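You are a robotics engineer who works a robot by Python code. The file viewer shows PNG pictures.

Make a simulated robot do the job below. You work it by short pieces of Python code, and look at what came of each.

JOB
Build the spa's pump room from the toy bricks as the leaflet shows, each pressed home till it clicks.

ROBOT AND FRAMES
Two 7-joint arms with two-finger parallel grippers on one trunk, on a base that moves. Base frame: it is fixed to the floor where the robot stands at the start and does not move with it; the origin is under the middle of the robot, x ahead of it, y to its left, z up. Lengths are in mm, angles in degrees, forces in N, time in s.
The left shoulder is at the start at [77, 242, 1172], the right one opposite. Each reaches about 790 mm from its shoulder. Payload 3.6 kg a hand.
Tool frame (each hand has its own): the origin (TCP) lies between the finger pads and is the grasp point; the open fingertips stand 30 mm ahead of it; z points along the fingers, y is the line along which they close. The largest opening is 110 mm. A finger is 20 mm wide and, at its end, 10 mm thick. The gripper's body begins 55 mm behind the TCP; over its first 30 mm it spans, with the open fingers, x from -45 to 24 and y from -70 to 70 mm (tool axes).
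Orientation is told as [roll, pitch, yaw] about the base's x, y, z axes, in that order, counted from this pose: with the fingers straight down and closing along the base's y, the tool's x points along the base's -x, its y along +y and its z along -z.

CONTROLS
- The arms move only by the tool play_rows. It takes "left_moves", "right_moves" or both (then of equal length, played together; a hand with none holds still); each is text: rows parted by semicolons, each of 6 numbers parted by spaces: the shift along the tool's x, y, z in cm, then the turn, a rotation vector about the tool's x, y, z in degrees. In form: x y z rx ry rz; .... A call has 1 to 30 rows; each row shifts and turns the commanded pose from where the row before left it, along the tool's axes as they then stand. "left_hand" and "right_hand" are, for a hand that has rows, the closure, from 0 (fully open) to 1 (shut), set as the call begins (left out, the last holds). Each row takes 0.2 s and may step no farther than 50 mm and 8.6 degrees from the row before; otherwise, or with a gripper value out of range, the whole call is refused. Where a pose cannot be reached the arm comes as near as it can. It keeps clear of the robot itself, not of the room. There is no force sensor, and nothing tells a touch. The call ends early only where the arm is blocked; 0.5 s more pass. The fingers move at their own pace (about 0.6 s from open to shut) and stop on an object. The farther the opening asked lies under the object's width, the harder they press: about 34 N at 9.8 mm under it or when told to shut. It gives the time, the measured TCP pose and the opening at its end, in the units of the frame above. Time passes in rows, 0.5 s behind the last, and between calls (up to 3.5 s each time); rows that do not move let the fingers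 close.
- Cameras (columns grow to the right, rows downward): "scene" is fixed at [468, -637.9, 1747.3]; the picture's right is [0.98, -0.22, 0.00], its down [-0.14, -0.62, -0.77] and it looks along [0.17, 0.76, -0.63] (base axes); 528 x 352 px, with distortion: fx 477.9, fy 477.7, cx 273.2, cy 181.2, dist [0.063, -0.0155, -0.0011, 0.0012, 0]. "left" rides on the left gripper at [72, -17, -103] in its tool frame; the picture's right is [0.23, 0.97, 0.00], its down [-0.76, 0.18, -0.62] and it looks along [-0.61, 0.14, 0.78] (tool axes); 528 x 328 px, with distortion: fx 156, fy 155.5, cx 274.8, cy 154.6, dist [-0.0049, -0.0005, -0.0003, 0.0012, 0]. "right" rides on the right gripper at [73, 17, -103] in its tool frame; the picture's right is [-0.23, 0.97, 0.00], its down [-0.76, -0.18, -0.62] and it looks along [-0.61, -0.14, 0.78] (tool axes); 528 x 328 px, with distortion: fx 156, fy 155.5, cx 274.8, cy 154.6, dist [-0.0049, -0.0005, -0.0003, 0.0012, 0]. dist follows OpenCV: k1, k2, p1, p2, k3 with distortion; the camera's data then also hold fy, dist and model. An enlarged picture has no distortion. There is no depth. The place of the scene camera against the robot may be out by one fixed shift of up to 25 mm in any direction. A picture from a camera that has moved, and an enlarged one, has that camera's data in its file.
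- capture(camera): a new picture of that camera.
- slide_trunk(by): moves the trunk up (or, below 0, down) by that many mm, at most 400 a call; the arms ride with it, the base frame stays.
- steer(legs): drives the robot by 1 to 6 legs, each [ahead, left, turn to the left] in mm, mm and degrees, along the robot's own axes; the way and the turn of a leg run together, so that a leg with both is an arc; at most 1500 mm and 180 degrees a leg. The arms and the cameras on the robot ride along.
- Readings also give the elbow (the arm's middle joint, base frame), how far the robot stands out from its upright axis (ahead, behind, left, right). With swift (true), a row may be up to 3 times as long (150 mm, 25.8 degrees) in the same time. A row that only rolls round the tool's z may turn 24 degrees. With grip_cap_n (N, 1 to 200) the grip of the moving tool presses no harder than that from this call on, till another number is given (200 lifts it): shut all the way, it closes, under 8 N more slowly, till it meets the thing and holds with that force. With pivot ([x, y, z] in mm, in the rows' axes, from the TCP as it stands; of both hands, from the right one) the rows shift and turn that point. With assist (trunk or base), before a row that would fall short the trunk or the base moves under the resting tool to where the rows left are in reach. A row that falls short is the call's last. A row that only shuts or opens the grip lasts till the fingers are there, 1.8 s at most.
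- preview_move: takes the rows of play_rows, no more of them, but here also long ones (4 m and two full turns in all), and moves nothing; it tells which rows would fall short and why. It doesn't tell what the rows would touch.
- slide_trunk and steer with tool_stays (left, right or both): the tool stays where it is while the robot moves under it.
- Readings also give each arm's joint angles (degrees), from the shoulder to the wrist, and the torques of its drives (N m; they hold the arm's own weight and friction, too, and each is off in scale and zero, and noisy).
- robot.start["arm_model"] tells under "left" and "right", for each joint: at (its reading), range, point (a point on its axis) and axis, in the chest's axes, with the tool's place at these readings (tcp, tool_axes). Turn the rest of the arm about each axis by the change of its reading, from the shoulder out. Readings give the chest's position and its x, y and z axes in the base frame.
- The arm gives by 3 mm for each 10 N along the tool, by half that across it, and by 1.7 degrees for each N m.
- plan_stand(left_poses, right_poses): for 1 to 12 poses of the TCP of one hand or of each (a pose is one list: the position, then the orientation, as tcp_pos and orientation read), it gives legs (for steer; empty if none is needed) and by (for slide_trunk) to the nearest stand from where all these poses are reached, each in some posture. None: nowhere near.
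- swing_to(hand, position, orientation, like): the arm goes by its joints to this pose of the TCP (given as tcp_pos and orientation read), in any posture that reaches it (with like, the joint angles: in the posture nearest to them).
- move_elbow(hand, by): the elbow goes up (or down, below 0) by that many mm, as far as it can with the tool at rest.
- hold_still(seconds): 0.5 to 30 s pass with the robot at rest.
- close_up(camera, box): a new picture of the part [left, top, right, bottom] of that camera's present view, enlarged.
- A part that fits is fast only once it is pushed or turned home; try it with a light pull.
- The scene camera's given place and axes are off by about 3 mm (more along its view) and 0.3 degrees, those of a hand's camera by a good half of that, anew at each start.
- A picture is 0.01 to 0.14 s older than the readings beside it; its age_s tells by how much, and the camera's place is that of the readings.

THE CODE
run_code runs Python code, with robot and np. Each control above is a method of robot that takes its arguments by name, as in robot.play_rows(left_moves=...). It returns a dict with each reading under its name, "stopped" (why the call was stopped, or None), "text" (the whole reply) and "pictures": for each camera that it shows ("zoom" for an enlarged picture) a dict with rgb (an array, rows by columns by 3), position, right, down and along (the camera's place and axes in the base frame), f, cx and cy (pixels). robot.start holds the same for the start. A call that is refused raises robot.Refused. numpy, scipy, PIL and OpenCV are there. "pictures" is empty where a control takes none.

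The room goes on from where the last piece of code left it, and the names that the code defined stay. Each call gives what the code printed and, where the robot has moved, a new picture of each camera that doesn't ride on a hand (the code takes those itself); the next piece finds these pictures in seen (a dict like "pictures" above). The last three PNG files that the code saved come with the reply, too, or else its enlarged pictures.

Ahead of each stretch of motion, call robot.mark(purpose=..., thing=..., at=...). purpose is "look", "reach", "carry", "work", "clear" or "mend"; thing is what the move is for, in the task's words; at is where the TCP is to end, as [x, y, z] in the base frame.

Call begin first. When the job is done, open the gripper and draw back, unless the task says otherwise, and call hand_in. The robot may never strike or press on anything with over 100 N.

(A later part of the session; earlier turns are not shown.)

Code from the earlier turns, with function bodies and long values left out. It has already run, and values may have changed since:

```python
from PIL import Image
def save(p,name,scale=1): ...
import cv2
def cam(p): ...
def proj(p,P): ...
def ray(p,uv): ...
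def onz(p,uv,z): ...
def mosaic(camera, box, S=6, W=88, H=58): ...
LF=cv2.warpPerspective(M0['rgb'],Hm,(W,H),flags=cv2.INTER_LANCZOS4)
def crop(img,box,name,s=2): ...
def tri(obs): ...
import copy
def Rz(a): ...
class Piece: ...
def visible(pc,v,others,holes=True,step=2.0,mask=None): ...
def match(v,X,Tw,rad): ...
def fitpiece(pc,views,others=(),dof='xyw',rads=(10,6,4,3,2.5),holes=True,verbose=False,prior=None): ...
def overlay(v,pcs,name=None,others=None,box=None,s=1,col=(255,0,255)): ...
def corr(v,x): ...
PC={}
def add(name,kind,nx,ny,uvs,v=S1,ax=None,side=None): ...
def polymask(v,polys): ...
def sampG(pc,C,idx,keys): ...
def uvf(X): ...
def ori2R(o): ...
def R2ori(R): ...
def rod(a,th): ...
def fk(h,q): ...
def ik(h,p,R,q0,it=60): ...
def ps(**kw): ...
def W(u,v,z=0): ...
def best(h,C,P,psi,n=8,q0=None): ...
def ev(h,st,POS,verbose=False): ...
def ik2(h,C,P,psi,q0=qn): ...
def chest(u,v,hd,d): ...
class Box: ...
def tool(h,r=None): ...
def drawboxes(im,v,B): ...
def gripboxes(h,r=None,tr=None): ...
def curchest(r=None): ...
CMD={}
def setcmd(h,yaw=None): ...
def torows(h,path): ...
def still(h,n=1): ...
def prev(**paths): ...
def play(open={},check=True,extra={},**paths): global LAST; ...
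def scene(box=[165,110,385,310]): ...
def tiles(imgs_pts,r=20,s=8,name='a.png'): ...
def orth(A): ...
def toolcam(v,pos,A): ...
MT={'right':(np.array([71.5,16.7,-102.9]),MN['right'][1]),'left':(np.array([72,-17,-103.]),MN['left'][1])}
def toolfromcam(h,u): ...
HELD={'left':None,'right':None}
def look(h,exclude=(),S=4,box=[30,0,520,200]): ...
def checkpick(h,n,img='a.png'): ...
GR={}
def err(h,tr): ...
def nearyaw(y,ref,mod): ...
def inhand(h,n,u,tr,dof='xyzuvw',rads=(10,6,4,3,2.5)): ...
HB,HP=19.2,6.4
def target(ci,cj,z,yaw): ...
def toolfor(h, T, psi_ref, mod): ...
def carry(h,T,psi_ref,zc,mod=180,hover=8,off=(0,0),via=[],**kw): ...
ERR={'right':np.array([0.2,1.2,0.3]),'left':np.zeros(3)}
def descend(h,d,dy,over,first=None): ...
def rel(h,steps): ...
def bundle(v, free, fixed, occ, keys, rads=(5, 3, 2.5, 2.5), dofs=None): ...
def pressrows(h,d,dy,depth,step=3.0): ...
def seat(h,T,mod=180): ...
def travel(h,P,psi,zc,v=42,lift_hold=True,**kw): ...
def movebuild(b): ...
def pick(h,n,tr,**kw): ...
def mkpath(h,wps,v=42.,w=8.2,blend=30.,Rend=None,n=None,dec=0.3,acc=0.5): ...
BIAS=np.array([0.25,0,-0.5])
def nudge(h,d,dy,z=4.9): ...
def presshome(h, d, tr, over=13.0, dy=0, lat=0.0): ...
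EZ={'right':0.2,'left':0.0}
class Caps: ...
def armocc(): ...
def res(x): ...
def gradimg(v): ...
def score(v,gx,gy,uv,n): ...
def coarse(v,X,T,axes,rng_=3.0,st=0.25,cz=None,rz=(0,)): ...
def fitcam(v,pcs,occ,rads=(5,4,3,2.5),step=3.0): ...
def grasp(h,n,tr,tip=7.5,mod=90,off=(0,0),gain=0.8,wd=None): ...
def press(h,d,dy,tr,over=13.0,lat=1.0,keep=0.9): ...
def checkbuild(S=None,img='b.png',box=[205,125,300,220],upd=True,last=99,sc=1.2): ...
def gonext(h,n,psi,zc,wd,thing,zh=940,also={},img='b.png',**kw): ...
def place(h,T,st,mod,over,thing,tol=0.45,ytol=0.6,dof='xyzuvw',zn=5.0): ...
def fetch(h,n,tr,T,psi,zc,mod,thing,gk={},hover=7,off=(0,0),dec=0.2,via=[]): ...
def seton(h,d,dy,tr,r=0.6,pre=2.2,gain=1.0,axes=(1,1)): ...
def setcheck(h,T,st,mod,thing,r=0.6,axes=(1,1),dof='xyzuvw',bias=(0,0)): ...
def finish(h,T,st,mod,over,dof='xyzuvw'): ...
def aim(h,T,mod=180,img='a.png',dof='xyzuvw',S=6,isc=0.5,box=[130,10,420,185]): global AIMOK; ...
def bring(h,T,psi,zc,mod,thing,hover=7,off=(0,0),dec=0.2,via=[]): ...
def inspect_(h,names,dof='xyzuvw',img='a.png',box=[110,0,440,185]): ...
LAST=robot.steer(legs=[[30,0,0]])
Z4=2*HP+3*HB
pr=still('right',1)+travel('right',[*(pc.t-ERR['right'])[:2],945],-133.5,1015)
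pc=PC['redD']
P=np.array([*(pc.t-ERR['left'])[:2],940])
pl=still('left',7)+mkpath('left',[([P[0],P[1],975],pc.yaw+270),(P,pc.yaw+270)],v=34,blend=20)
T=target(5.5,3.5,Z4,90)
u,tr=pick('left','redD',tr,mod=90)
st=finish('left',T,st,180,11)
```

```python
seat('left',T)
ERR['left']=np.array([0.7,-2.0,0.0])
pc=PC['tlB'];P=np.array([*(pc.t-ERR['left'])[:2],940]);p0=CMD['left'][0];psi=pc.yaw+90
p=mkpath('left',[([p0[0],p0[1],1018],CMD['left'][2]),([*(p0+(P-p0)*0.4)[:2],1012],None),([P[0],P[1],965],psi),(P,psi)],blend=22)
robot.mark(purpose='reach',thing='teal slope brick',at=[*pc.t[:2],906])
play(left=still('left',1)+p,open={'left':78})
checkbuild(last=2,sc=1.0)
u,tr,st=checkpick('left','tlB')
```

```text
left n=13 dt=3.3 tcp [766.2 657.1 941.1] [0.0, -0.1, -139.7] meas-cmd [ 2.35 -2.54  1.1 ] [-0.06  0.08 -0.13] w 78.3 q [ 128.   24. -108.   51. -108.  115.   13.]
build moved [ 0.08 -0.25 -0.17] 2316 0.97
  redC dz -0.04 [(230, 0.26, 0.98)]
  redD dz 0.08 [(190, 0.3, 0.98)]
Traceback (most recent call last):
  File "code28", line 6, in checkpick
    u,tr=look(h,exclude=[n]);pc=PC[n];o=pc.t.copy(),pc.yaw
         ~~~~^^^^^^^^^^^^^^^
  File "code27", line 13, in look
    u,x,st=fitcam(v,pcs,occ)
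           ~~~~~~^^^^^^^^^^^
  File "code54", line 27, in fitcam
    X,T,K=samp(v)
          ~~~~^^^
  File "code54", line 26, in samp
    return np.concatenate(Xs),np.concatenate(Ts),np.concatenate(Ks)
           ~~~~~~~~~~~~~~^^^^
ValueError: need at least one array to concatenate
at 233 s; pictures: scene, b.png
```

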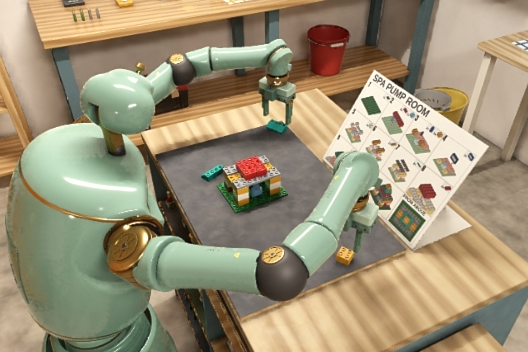

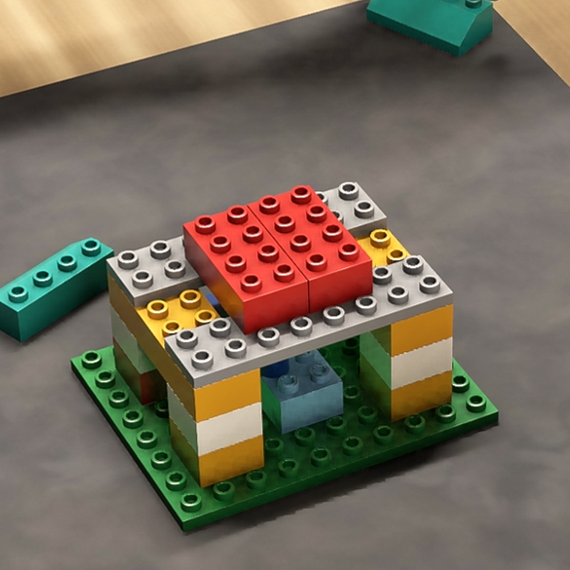

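```python
S=scene([255,110,300,145]);c=copy.copy(PC['tlB']);print(fitpiece(c,[S],armocc(),rads=(4,3,3)),c.t-PC['tlB'].t,c.yaw-PC['tlB'].yaw)
def lookself(h,n):
    v=mosaic(h,[180,50,370,170],S=6,W=88,H=54);tr=toolfromcam(h,v);occ=gripboxes(h,tr=tr)
    u,x,st=fitcam(v,[PC[n]],occ,step=1.5);tr=toolfromcam(h,u)
    print('cam corr',x,st,'| tool',tr[0],R2ori(tr[1]),'true-cmd',err(h,tr)[0],'in tool',tr[1].T@(PC[n].t-tr[0]))
    overlay(u,[PC[n]],'a.png',others=occ,s=0.7)
    return u,tr
u,tr=lookself('left','tlB')
```

```text
[(197, 0.19, 0.93)] [-0.04 -0.1   0.  ] 0.20787899509767271
cam corr [-0.23  0.12  1.07  0.15 -0.01 -0.27] (263, 0.16, 0.97) | tool [765.64 656.9  940.74] [  -0.12   -0.01 -140.04] true-cmd [ 1.78 -2.74  0.74] in tool [-0.34 -1.12 69.31]
at 233 s; pictures: a.png
```

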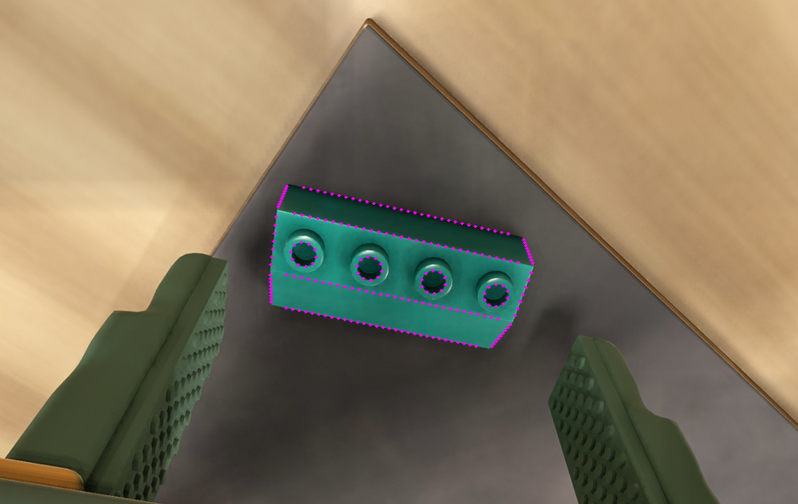

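```python
grasp('left','tlB',tr,tip=4.0,mod=90)
assert LAST['left_width']>55
u,tr=lookself('left','tlB');pc=PC['tlB']
GR['left']=(tr[1].T@(pc.t-tr[0])-BIAS,tr[1].T@pc.R);HELD['left']='tlB'
ERR['left']=np.array([1.1,-1.8,0.1])
T=target(3.5,3.5,Z4+HB,90)
P,psi=toolfor('left',T,195.5,360);P=P-ERR['left'];p0=CMD['left'][0];print(P,psi)
p=mkpath('left',[(p0+[0,0,55],CMD['left'][2]),([*(p0+(P-p0)*0.45)[:2],1024],None),([P[0],P[1],1024],psi),(P+[0,0,7],psi)],blend=25,dec=0.2)
robot.mark(purpose='carry',thing='teal slope brick',at=[float(x) for x in P])
play(left=p)
st=aim('left',T,mod=360,isc=0.7)
```

```text
left n=5 dt=1.4 tcp [764.2 657.5 906.4] [-0.1, -0.1, -139.2] meas-cmd [ 1.07 -2.33  1.56] [ 0.01  0.14 -0.  ] w 78.3 q [ 125.   26. -107.   54. -109.  110.   17.]
left n=1 dt=1.1 tcp [765.  657.6 905.6] [-0.2, -0.2, -139.2] meas-cmd [ 1.87 -2.23  0.76] [ 0.02  0.28 -0.  ] w 62.7 q [ 125.   26. -107.   54. -108.  110.   17.]
cam corr [-0.64  0.17  0.49  0.12 -0.24 -0.45] (255, 0.23, 0.98) | tool [764.61 657.7  904.67] [  -0.09   -0.   -139.65] true-cmd [ 1.48 -2.13 -0.17] in tool [-0.08  0.06 33.24]
[611.31 363.14 994.67] 195.24901107088579
left n=14 dt=3.2 tcp [ 612.   361.6 1001.2] [0.1, -0.1, -164.8] meas-cmd [ 0.69 -1.54 -0.47] [-0.12  0.07 -0.05] w 62.7 q [ 136.   13.  -88.   95. -103.  117.   46.]
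 cam corr [ 0.54 -0.06 -0.37  0.14 -0.02 -0.19] (859, 0.31, 0.97) true-cmd [ 0.33 -1.99  0.4 ] [ 0.06  0.15 -0.21]
  tlB [(181, 0.25, 0.95)] slip [-0.02 -0.01  0.09] 
  TO TARGET [ 0.89 -0.09 -7.21] dyaw 0.36 tilt [0.11 0.1 ] | if no slip [ 0.87 -0.08 -7.3 ] 0.21
at 239 s; pictures: scene, a.png
```

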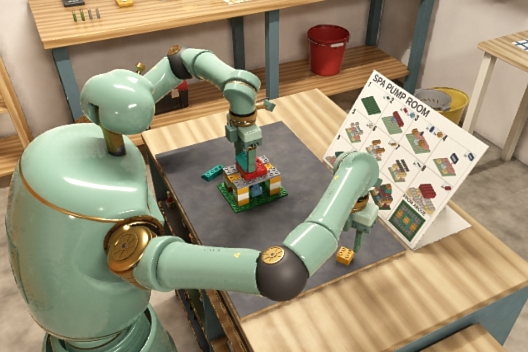

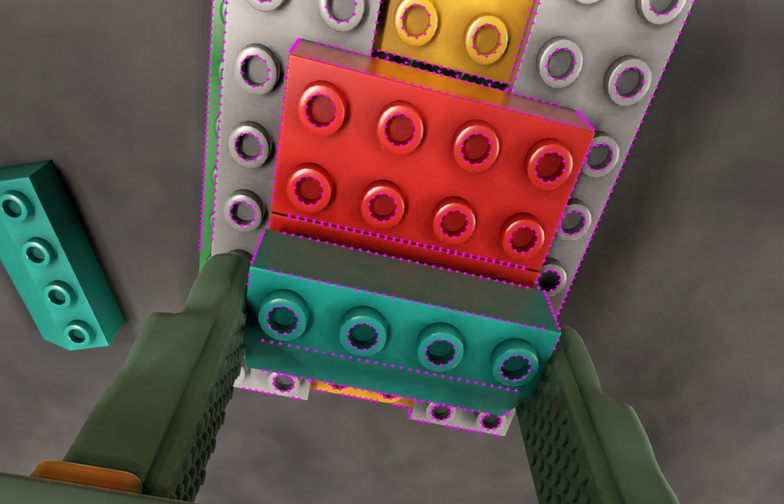

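```python
EZ['left']=0.2
st=setcheck('left',T,st,360,'teal slope brick',r=0.6)
st=finish('left',T,st,360,13)
```

```text
left n=9 dt=1.9 tcp [612.7 361.5 997.9] [0.1, -0.2, -164.7] meas-cmd [ 0.5  -1.78  1.54] [-0.15  0.17 -0.23] w 62.7 q [ 135.   13.  -88.   95. -103.  117.   46.]
 cam corr [-0.1  -0.44 -0.36  0.27 -0.07 -0.04] (875, 0.32, 0.95) true-cmd [ 0.01 -2.07  1.33] [ 0.08  0.26 -0.32]
  tlB [(179, 0.24, 0.94)] slip [-0.02  0.06  0.1 ] 
  TO TARGET [ 0.4   0.03 -2.82] dyaw 0.1 tilt [0.03 0.22] | if no slip [ 0.37 -0.02 -2.92] 0.04
left n=8 dt=2.1 tcp [613.  362.3 994.7] [0.1, -0.1, -164.8] meas-cmd [ 0.8  -0.98  0.93] [-0.12  0.07 -0.33] w 62.7 q [ 135.   13.  -88.   96. -103.  116.   46.]
 cam corr [ 0.14 -0.5   0.35  0.2  -0.08  0.12] (871, 0.32, 0.95) true-cmd [-0.06 -2.01  0.32] [-0.04  0.01 -0.27]
  tlB [(181, 0.27, 0.93)] slip [-0.18  0.13  0.14] 
  TO TARGET [0.48 0.14 0.82] dyaw -0.08 tilt [-0.19  0.23] | if no slip [0.3  0.01 0.68] -0.02
SEATED
at 243 s; pictures: scene, a.png
```

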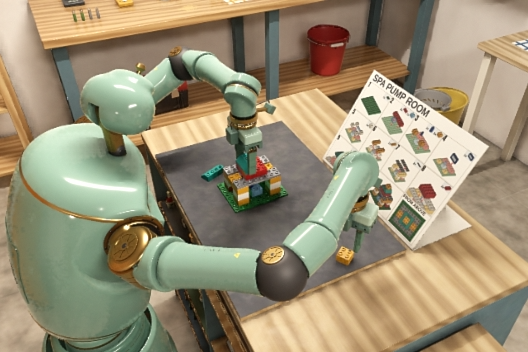

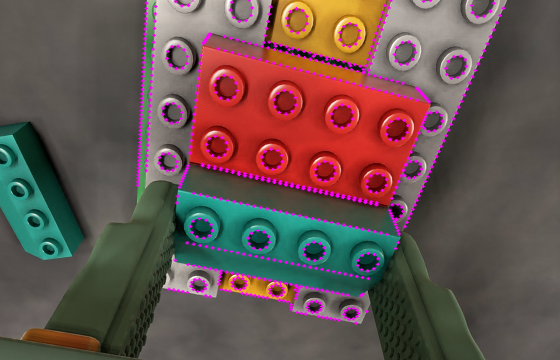

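```python
seat('left',T,360)
S=scene([220,85,290,150]);t,R=st[1]
im=S['rgb'].copy();drawboxes(im,S,[Box(R,t,[58,-37,-135],[103,0,-93])])
for q in proj(S,[t+R@MT['left'][0]]): cv2.circle(im,tuple(np.int32(q)),3,(255,0,0),-1)
Image.fromarray(im).resize((1050,975),Image.LANCZOS).save('a.png')
pc=PC['tlA'];P=np.array([*(pc.t-ERR['left'])[:2],940])
for psi in (126.3,306.3):
    p=travel('left',P,psi,1036);print(psi,len(p),prev(left=p+[(P-[0,0,35],p[-1][1],psi)]),ik2('left',curchest(),[*P[:2],905],psi))
```

```text
126.3 14 every row is in reach (array([ 128.96,   37.59,  -93.74,  128.8 , -105.92,  105.03,  -10.77]), np.float64(15.199363775667194))
306.3 19 every row is in reach (array([ 128.96,   37.59,  -93.74,  128.8 , -105.92,  105.03,  169.23]), np.float64(15.199363775667194))
at 243 s; pictures: scene, a.png
```

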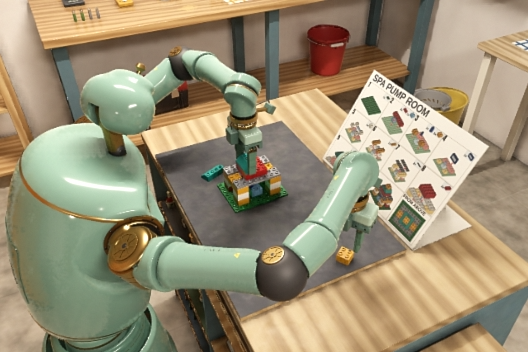

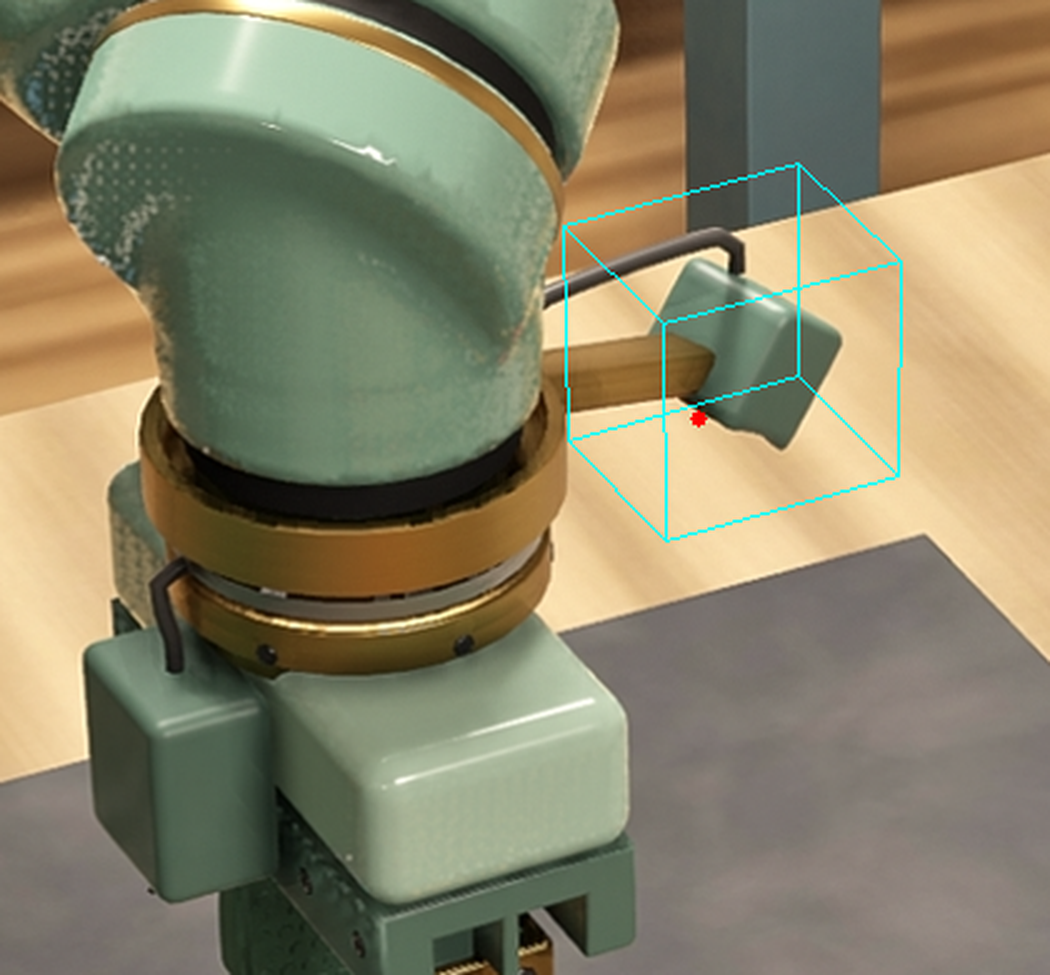

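```python
ERR['left']=np.array([0.6,-1.8,0.2])
u,tr,st=gonext('left','tlA',126.3,1036,78,'teal slope brick')
```

```text
left n=15 dt=3.6 tcp [530.9 464.2 940.7] [0.1, 0.1, 126.2] meas-cmd [2.42 0.39 0.7 ] [-0.14  0.02 -0.1 ] w 77.5 q [ 132.   37.  -91.  126. -103.  109.  -15.]
build moved [ 0.49  0.52 -0.27] 2371 0.97
  redD dz -0.02 [(145, 0.21, 0.97)]
  tlB dz 0.17 [(222, 0.25, 1.0)]
cam corr [-0.48 -1.51  0.26  0.06 -0.2  -0.09] (272, 0.27, 0.97) | tool [529.97 463.61 940.34] [ -0.08   0.15 125.89] true-cmd [ 1.49 -0.2   0.34] [-0.08 -0.15 -0.41]
tlA [(209, 0.26, 0.96)] moved [0.14 0.08 0.  ] 0.2 in tool [ 0.61  1.59 68.91]
at 246 s; pictures: scene, b.png, a.png
```

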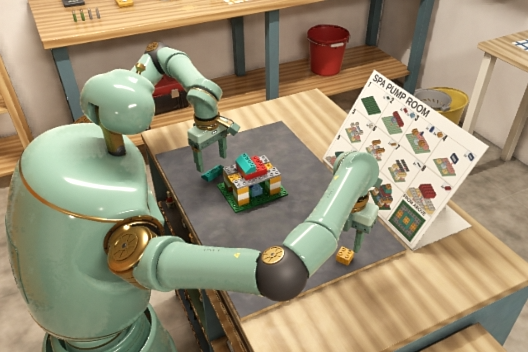

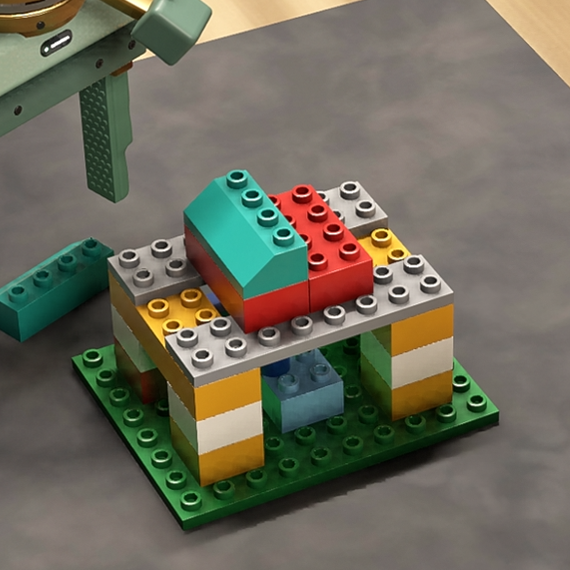

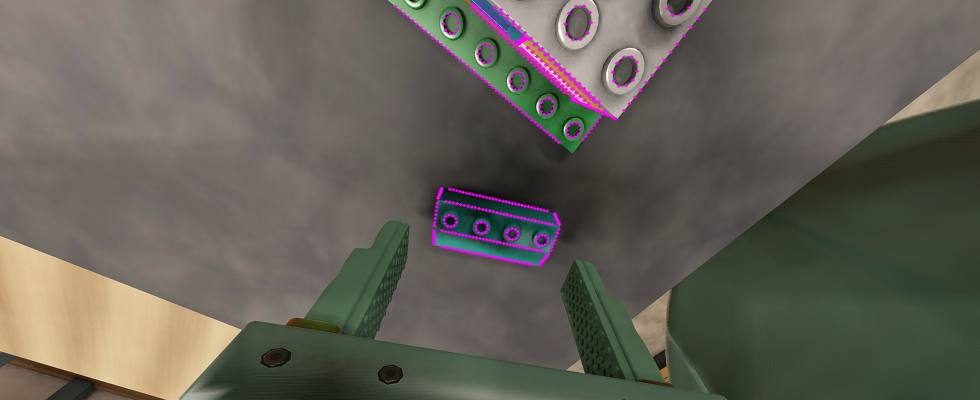

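```python
grasp('left','tlA',tr,tip=4.5,mod=90)
assert LAST['left_width']>55
u,tr=lookself('left','tlA');pc=PC['tlA']
GR['left']=(tr[1].T@(pc.t-tr[0])-BIAS,tr[1].T@pc.R);HELD['left']='tlA'
T=target(5.5,3.5,Z4+HB,-90)
print(toolfor('left',T,15.5,360))
st=bring('left',T,15.5,1046,360,'teal slope brick',off=(3.2,0),dec=0.15)
```

```text
left n=5 dt=1.3 tcp [529.7 461.4 907.4] [0.1, 0.1, 126.6] meas-cmd [ 1.67 -0.86  1.74] [-0.14  0.02 -0.24] w 77.5 q [ 128.   37.  -93.  128. -106.  106.  -11.]
left n=1 dt=1.1 tcp [529.6 461.5 907.4] [0.0, 0.2, 126.6] meas-cmd [ 1.57 -0.76  1.74] [-0.16 -0.12 -0.24] w 62.7 q [ 128.   37.  -93.  128. -106.  106.  -11.]
cam corr [ 0.11 -1.68  1.54 -0.03 -0.26 -0.14] (240, 0.29, 0.98) | tool [529.31 462.03 906.63] [ -0.09   0.38 126.5 ] true-cmd [ 1.28 -0.22  0.97] in tool [-0.33  0.09 35.2 ]
(array([642.94, 369.85, 996.73]), np.float64(15.027074989313931))
left n=22 dt=4.7 tcp [ 646.6  372.  1002.5] [0.1, 0.1, 15.2] meas-cmd [ 1.16 -0.48 -1.03] [0.07 0.12 0.17] w 62.7 q [ 140.   11.  -96.   87.  -97.  113. -141.]
 cam corr [-1.64 -1.3   0.57 -0.11 -0.1  -0.04] (855, 0.31, 0.94) true-cmd [ 0.65 -1.04  0.08] [ 0.05  0.08 -0.03]
  tlA [(155, 0.34, 0.95)] slip [ 0.16 -0.18 -0.2 ] 
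  TO TARGET [-3.24 -0.59 -7.08] dyaw 0.37 tilt [-0.17 -0.05] | if no slip [-3.4  -0.77 -6.88] 0.03
at 253 s; pictures: scene, a.png
```

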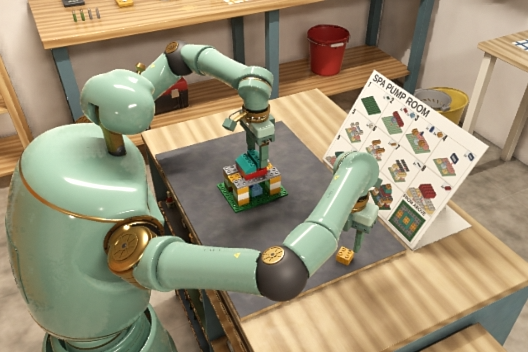

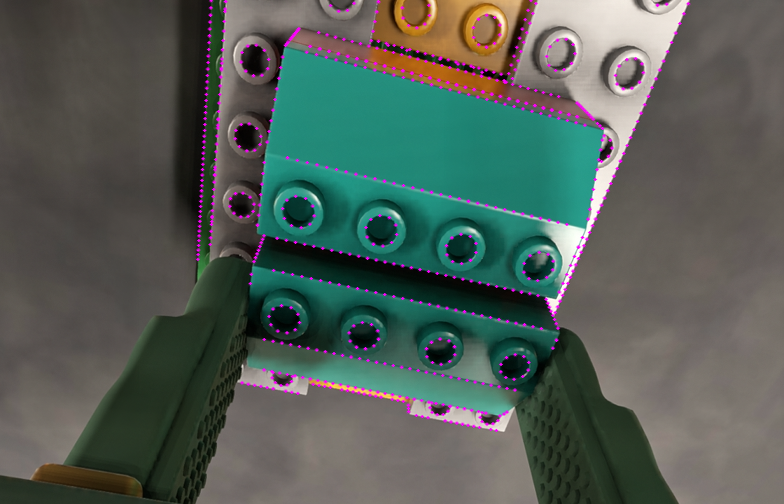

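```python
u,tr,g,d,dy=st
st=setcheck('left',T,(u,tr,g,d,0.2),360,'teal slope brick',r=0.55)
st=finish('left',T,st,360,13)
```

```text
left n=9 dt=1.9 tcp [ 643.9  369.3 1000.7] [0.2, 0.0, 15.2] meas-cmd [ 1.44 -1.77  2.67] [0.19 0.05 0.01] w 62.7 q [ 139.   11.  -96.   88.  -97.  112. -140.]
 cam corr [-1.43 -0.44  1.08 -0.11 -0.06 -0.1 ] (889, 0.32, 0.94) true-cmd [ 0.66 -1.16  1.65] [ 0.09 -0.03 -0.07]
  tlA [(143, 0.34, 0.96)] slip [ 0.16 -0.22 -0.26] 
  TO TARGET [-0.05  0.16 -3.2 ] dyaw 0.27 tilt [-0.23 -0.22] | if no slip [-0.21 -0.06 -2.95] -0.09
left n=8 dt=1.9 tcp [643.2 370.2 997.2] [0.0, 0.0, 15.2] meas-cmd [ 0.74 -0.87  1.83] [0.   0.   0.01] w 62.7 q [ 139.   11.  -96.   89.  -97.  111. -139.]
 cam corr [-2.66 -0.18 -0.06 -0.14 -0.1  -0.  ] (870, 0.33, 0.93) true-cmd [ 0.66 -1.06  0.72] [-0.04 -0.16 -0.08]
  tlA [(139, 0.25, 0.95)] slip [ 0.05 -0.07 -0.13] 
  TO TARGET [-0.24  0.01  0.5 ] dyaw 0.11 tilt [-0.07 -0.08] | if no slip [-0.3  -0.06  0.63] -0.08
SEATED
at 257 s; pictures: scene, a.png
```

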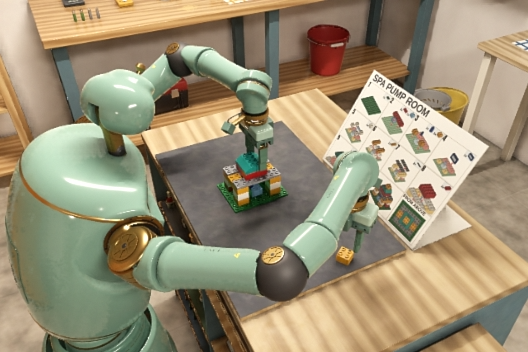

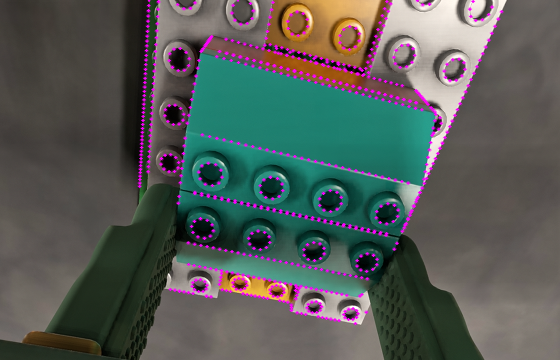

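```python
seat('left',T,360)
S=scene([325,238,370,272]);c=copy.copy(PC['yelA']);print(fitpiece(c,[S],gripboxes('right'),rads=(4,3,3)),c.t-PC['yelA'].t,c.yaw-PC['yelA'].yaw)
u,tr=lookself('right','yelA')
```

```text
[(147, 0.15, 0.99)] [-0.01  0.01  0.  ] -0.03344964039864351
cam corr [-0.55  0.01 -1.85  0.02 -0.01  0.08] (202, 0.12, 1.0) | tool [794.46  70.57 947.29] [  -0.07   -0.18 -133.58] true-cmd [-1.25 -0.73  2.29] in tool [ 1.47  1.05 75.85]
at 257 s; pictures: a.png
```

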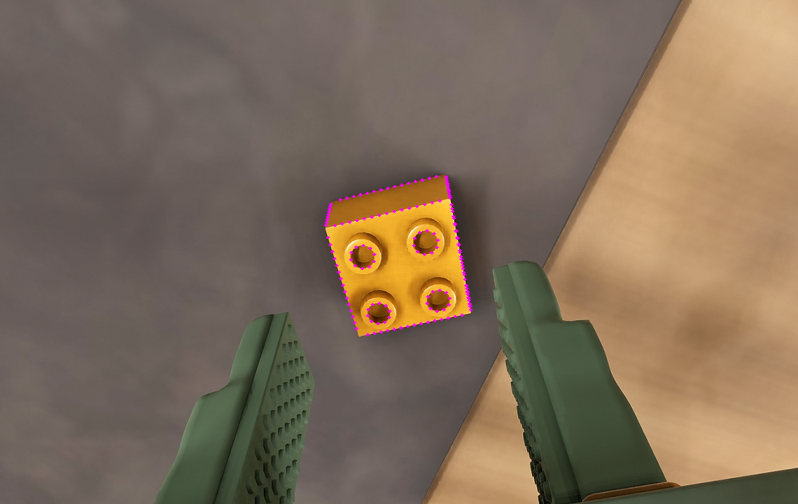

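```python
pc=PC['yelA'];e,er=err('right',tr);yw=nearyaw(pc.yaw,CMD['right'][2],90)
Pw=pc.t+[0,0,37.5]-e*0.85
pl=still('left',1)+travel('left',W(700,460,1050),45,1046)
pr=still('right',len(pl)-6)+mkpath('right',[([Pw[0],Pw[1],932],yw),(Pw,yw)],v=18,blend=5)
robot.mark(purpose='reach',thing='yellow 2x2 brick',at=[float(x) for x in Pw])
play(left=pl,right=pr,open={'left':110})
play(open={'right':0},check=False,right=still('right',1))
assert LAST['right_width']>25
checkbuild(last=2,sc=1.0)
u,tr=lookself('right','yelA')
GR['right']=(tr[1].T@(pc.t-tr[0])-BIAS,tr[1].T@pc.R);HELD['right']='yelA'
ERR['right']=np.array([0.0,0.5,2.1])
T=target(4.5,3.5,Z4+2*HB,0)
P,psi=toolfor('right',T,-164.5,90);P=P-ERR['right'];p0=CMD['right'][0];print(P,psi)
p=mkpath('right',[(p0+[0,0,50],CMD['right'][2]),([*(p0+(P-p0)*0.55)[:2],1042],None),([P[0],P[1],1042],psi),(P+[0,0,7],psi)],blend=25,dec=0.2)
robot.mark(purpose='carry',thing='yellow 2x2 brick',at=[float(x) for x in P])
play(right=p)
st=aim('right',T,mod=90,isc=0.7)
```

```text
left n=12 dt=3.2 tcp [ 552.9  630.2 1050.6] [-0.1, 0.3, 44.9] meas-cmd [ 1.29 -0.14  0.6 ] [-0.28  0.14 -0.1 ] w 110.3 q [ 157.   54. -108.  105. -104.  129. -145.]
right n=12 dt=3.2 tcp [796.7  72.7 909.8] [0.1, -0.1, -133.5] meas-cmd [-0.36  1.28  2.82] [-0.14 -0.   -0.04] w 44.4 q [ 133.   54. -108.   92. -112.  111.  -31.]
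right n=1 dt=1.0 tcp [796.4  72.7 910. ] [0.0, -0.2, -133.5] meas-cmd [-0.66  1.28  3.02] [-0.15  0.14 -0.04] w 30.4 q [ 133.   54. -108.   92. -112.  111.  -31.]
build moved [ 0.01 -0.37 -0.07] 2450 0.97
  tlB dz 0.08 [(222, 0.33, 1.0)]
  tlA dz 0.11 [(177, 0.37, 0.94)]
cam corr [-0.82 -1.74 -3.23  0.32 -0.07  0.11] (133, 0.1, 0.99) | tool [795.61  70.29 908.53] [  -0.17    0.07 -133.5 ] true-cmd [-1.45 -1.13  1.55] in tool [ 0.6   0.05 37.1 ]
[ 627.69  365.02 1015.73] -165.0709241356999
right n=14 dt=3.2 tcp [ 628.6  365.4 1024.6] [0.1, -0.3, -165.2] meas-cmd [0.91 0.38 1.87] [-0.17  0.26 -0.13] w 30.4 q [ 137.   11.  -87.   88. -106.  123.   37.]
 cam corr [-1.38 -0.54 -1.39  0.04  0.    0.12] (1190, 0.44, 0.9) true-cmd [0.61 0.57 1.88] [-0.08  0.23 -0.04]
  yelA [(107, 0.24, 0.99)] slip [ 0.16  0.03 -0.13] 
  TO TARGET [-0.61  0.13 -6.91] dyaw 0.09 tilt [-0.24  0.22] | if no slip [-0.45  0.1  -6.78] 0.04
at 265 s; pictures: scene, b.png, a.png
```

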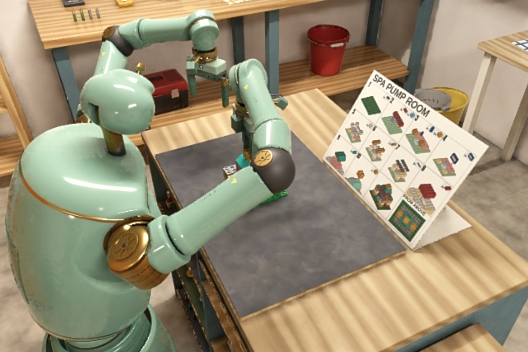

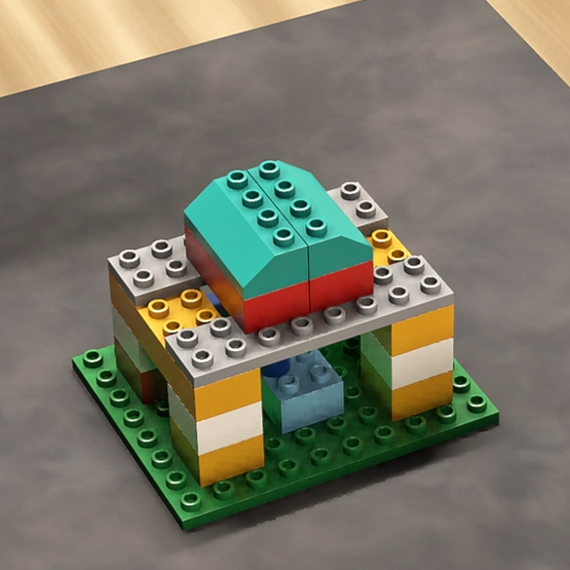

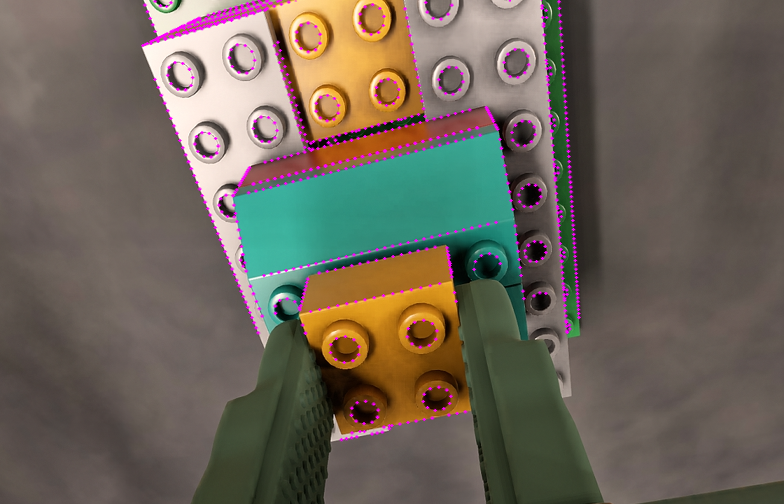

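```python
EZ['right']=1.9
st=setcheck('right',T,st,90,'yellow 2x2 brick',r=0.55)
st=finish('right',T,st,90,11)
```

```text
right n=9 dt=1.8 tcp [ 628.1  366.1 1021. ] [0.2, -0.3, -165.2] meas-cmd [1.03 1.11 3.5 ] [-0.27  0.24 -0.2 ] w 30.4 q [ 136.   11.  -87.   89. -106.  122.   38.]
 cam corr [-1.7   0.22 -2.14  0.12 -0.01  0.16] (1177, 0.44, 0.9) true-cmd [0.39 0.49 3.25] [-0.14  0.14 -0.07]
  yelA [(107, 0.21, 0.99)] slip [ 0.18  0.03 -0.16] 
  TO TARGET [ 0.17  0.08 -3.08] dyaw 0.04 tilt [-0.32  0.16] | if no slip [ 0.35  0.05 -2.92] -0.01
right n=8 dt=1.8 tcp [ 628.1  365.6 1017.2] [0.1, 0.0, -165.2] meas-cmd [1.03 0.61 2.33] [-0.1  -0.03 -0.2 ] w 30.4 q [ 136.   11.  -87.   89. -106.  122.   38.]
 cam corr [-0.84 -0.62 -1.24  0.19  0.    0.11] (1197, 0.38, 0.89) true-cmd [0.32 0.44 2.49] [-0.04 -0.   -0.06]
  yelA [(107, 0.2, 0.98)] slip [ 0.17  0.05 -0.12] 
  TO TARGET [0.16 0.09 0.36] dyaw -0.02 tilt [-0.3  -0.05] | if no slip [0.33 0.03 0.48] -0.01
SEATED
at 268 s; pictures: scene, a.png
```

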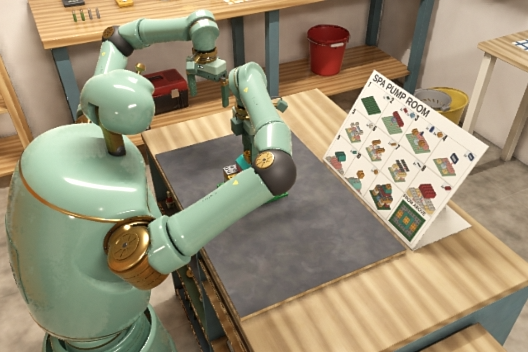

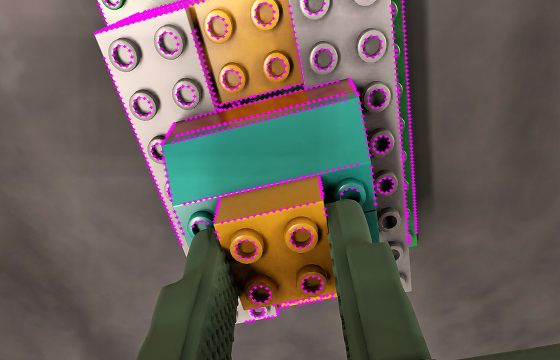

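```python
seat('right',T,90)
P=W(770,-150,1030)
robot.mark(purpose='clear',thing='pump room',at=[float(x) for x in P])
play(right=still('right',1)+travel('right',P,-150,1068),open={'right':110})
S=checkbuild(box=[208,135,298,220],sc=2.2)
crop(LF,(1490,1490,2930,2110),'c.png',0.9)
```

```text
right n=14 dt=3.8 tcp [ 782.    61.5 1032.3] [-0.3, -0.3, -150.2] meas-cmd [-0.08  0.27  2.3 ] [ 0.11  0.41 -0.2 ] w 109.6 q [ 150.   50. -111.   85. -111.  128.  -28.]
build moved [ 0.22  0.19 -0.06] 2285 0.95
  redA dz 0.15 [(52, 0.27, 0.96)]
  redB dz 0.0 None
  lb dz -0.05 [(100, 0.28, 0.93)]
  rnd dz -1.04 None
  yelB dz 0.31 [(61, 0.17, 0.98)]
  yelC dz 0.1 [(82, 0.27, 0.99)]
  win dz 0.0 None
  whA dz 0.05 [(87, 0.23, 0.99)]
  whB dz -0.01 [(72, 0.11, 1.0)]
  whC dz 0.0 None
  whD dz 0.1 [(52, 0.2, 0.96)]
  y6A dz 0.08 [(205, 0.29, 1.0)]
  y6B dz -0.01 [(90, 0.34, 1.0)]
  grA dz 0.03 [(309, 0.2, 1.0)]
  grB dz 0.02 [(156, 0.19, 0.97)]
  redC dz 0.46 [(114, 0.32, 0.96)]
  redD dz 0.26 [(42, 0.18, 0.9)]
  tlB dz 0.2 [(168, 0.3, 0.96)]
  tlA dz -0.0 [(91, 0.17, 0.97)]
  yelA dz 0.07 [(140, 0.21, 0.97)]
at 272 s; pictures: scene, b.png, c.png
```

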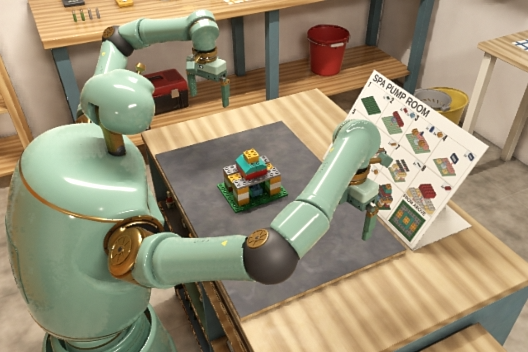

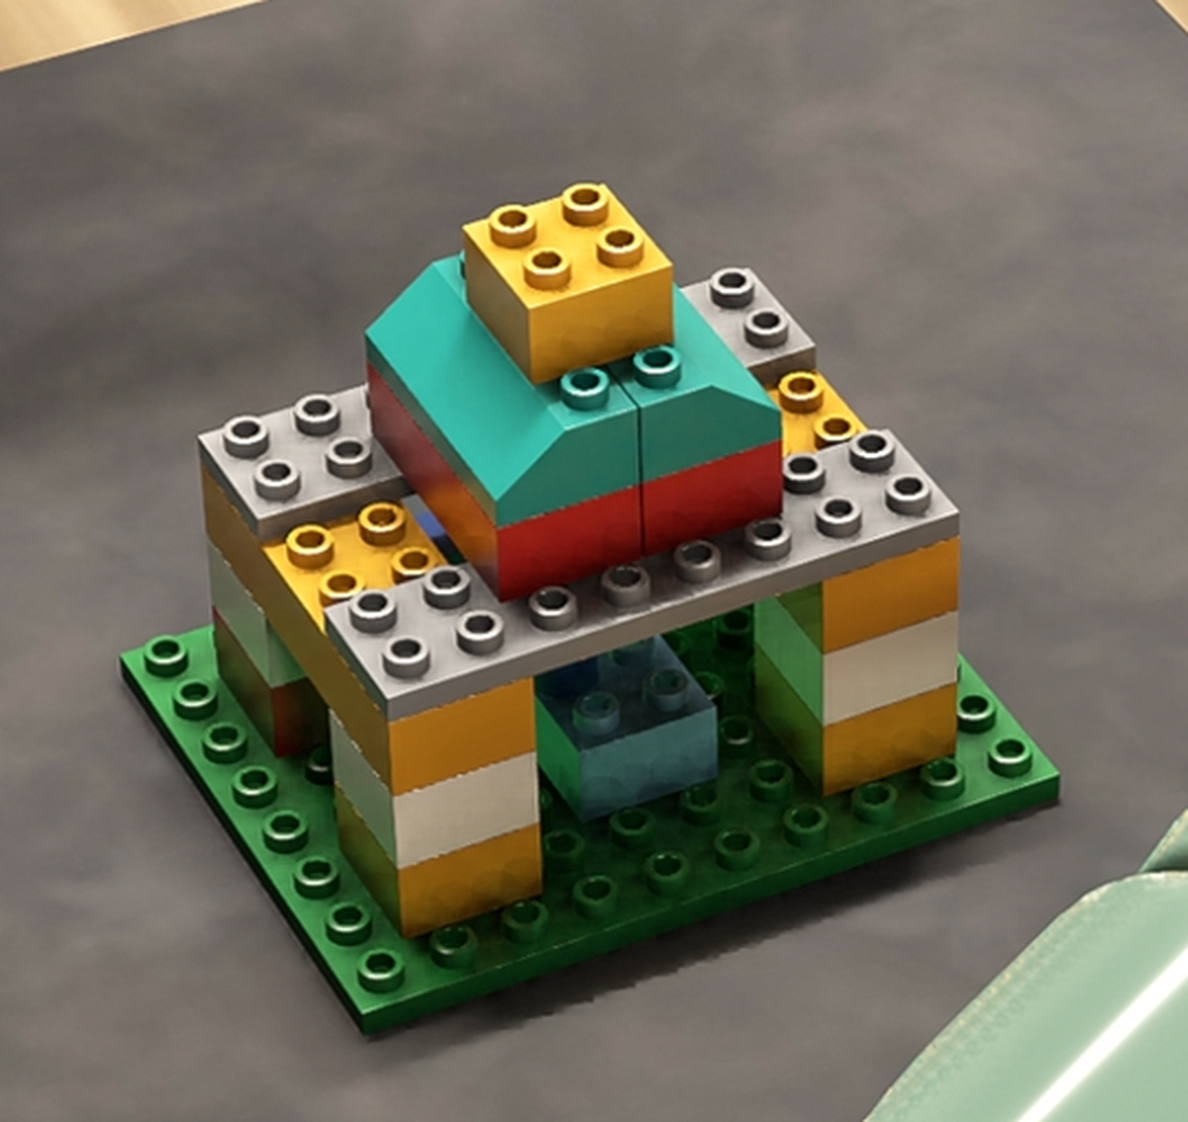

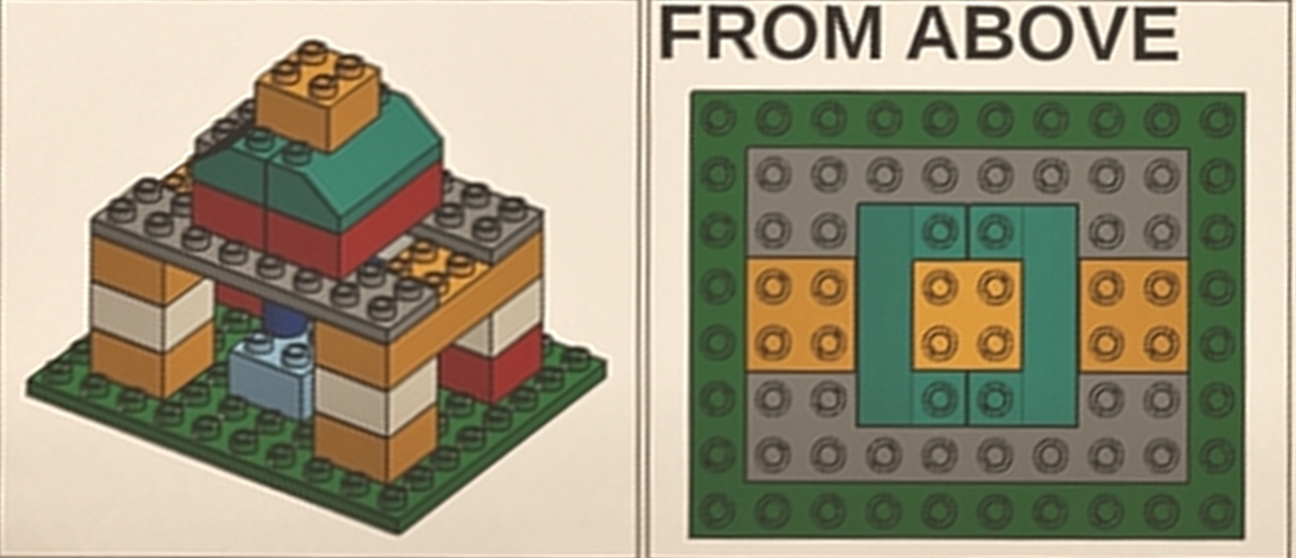

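Request:
hand_in()

```text
Handed in.
```

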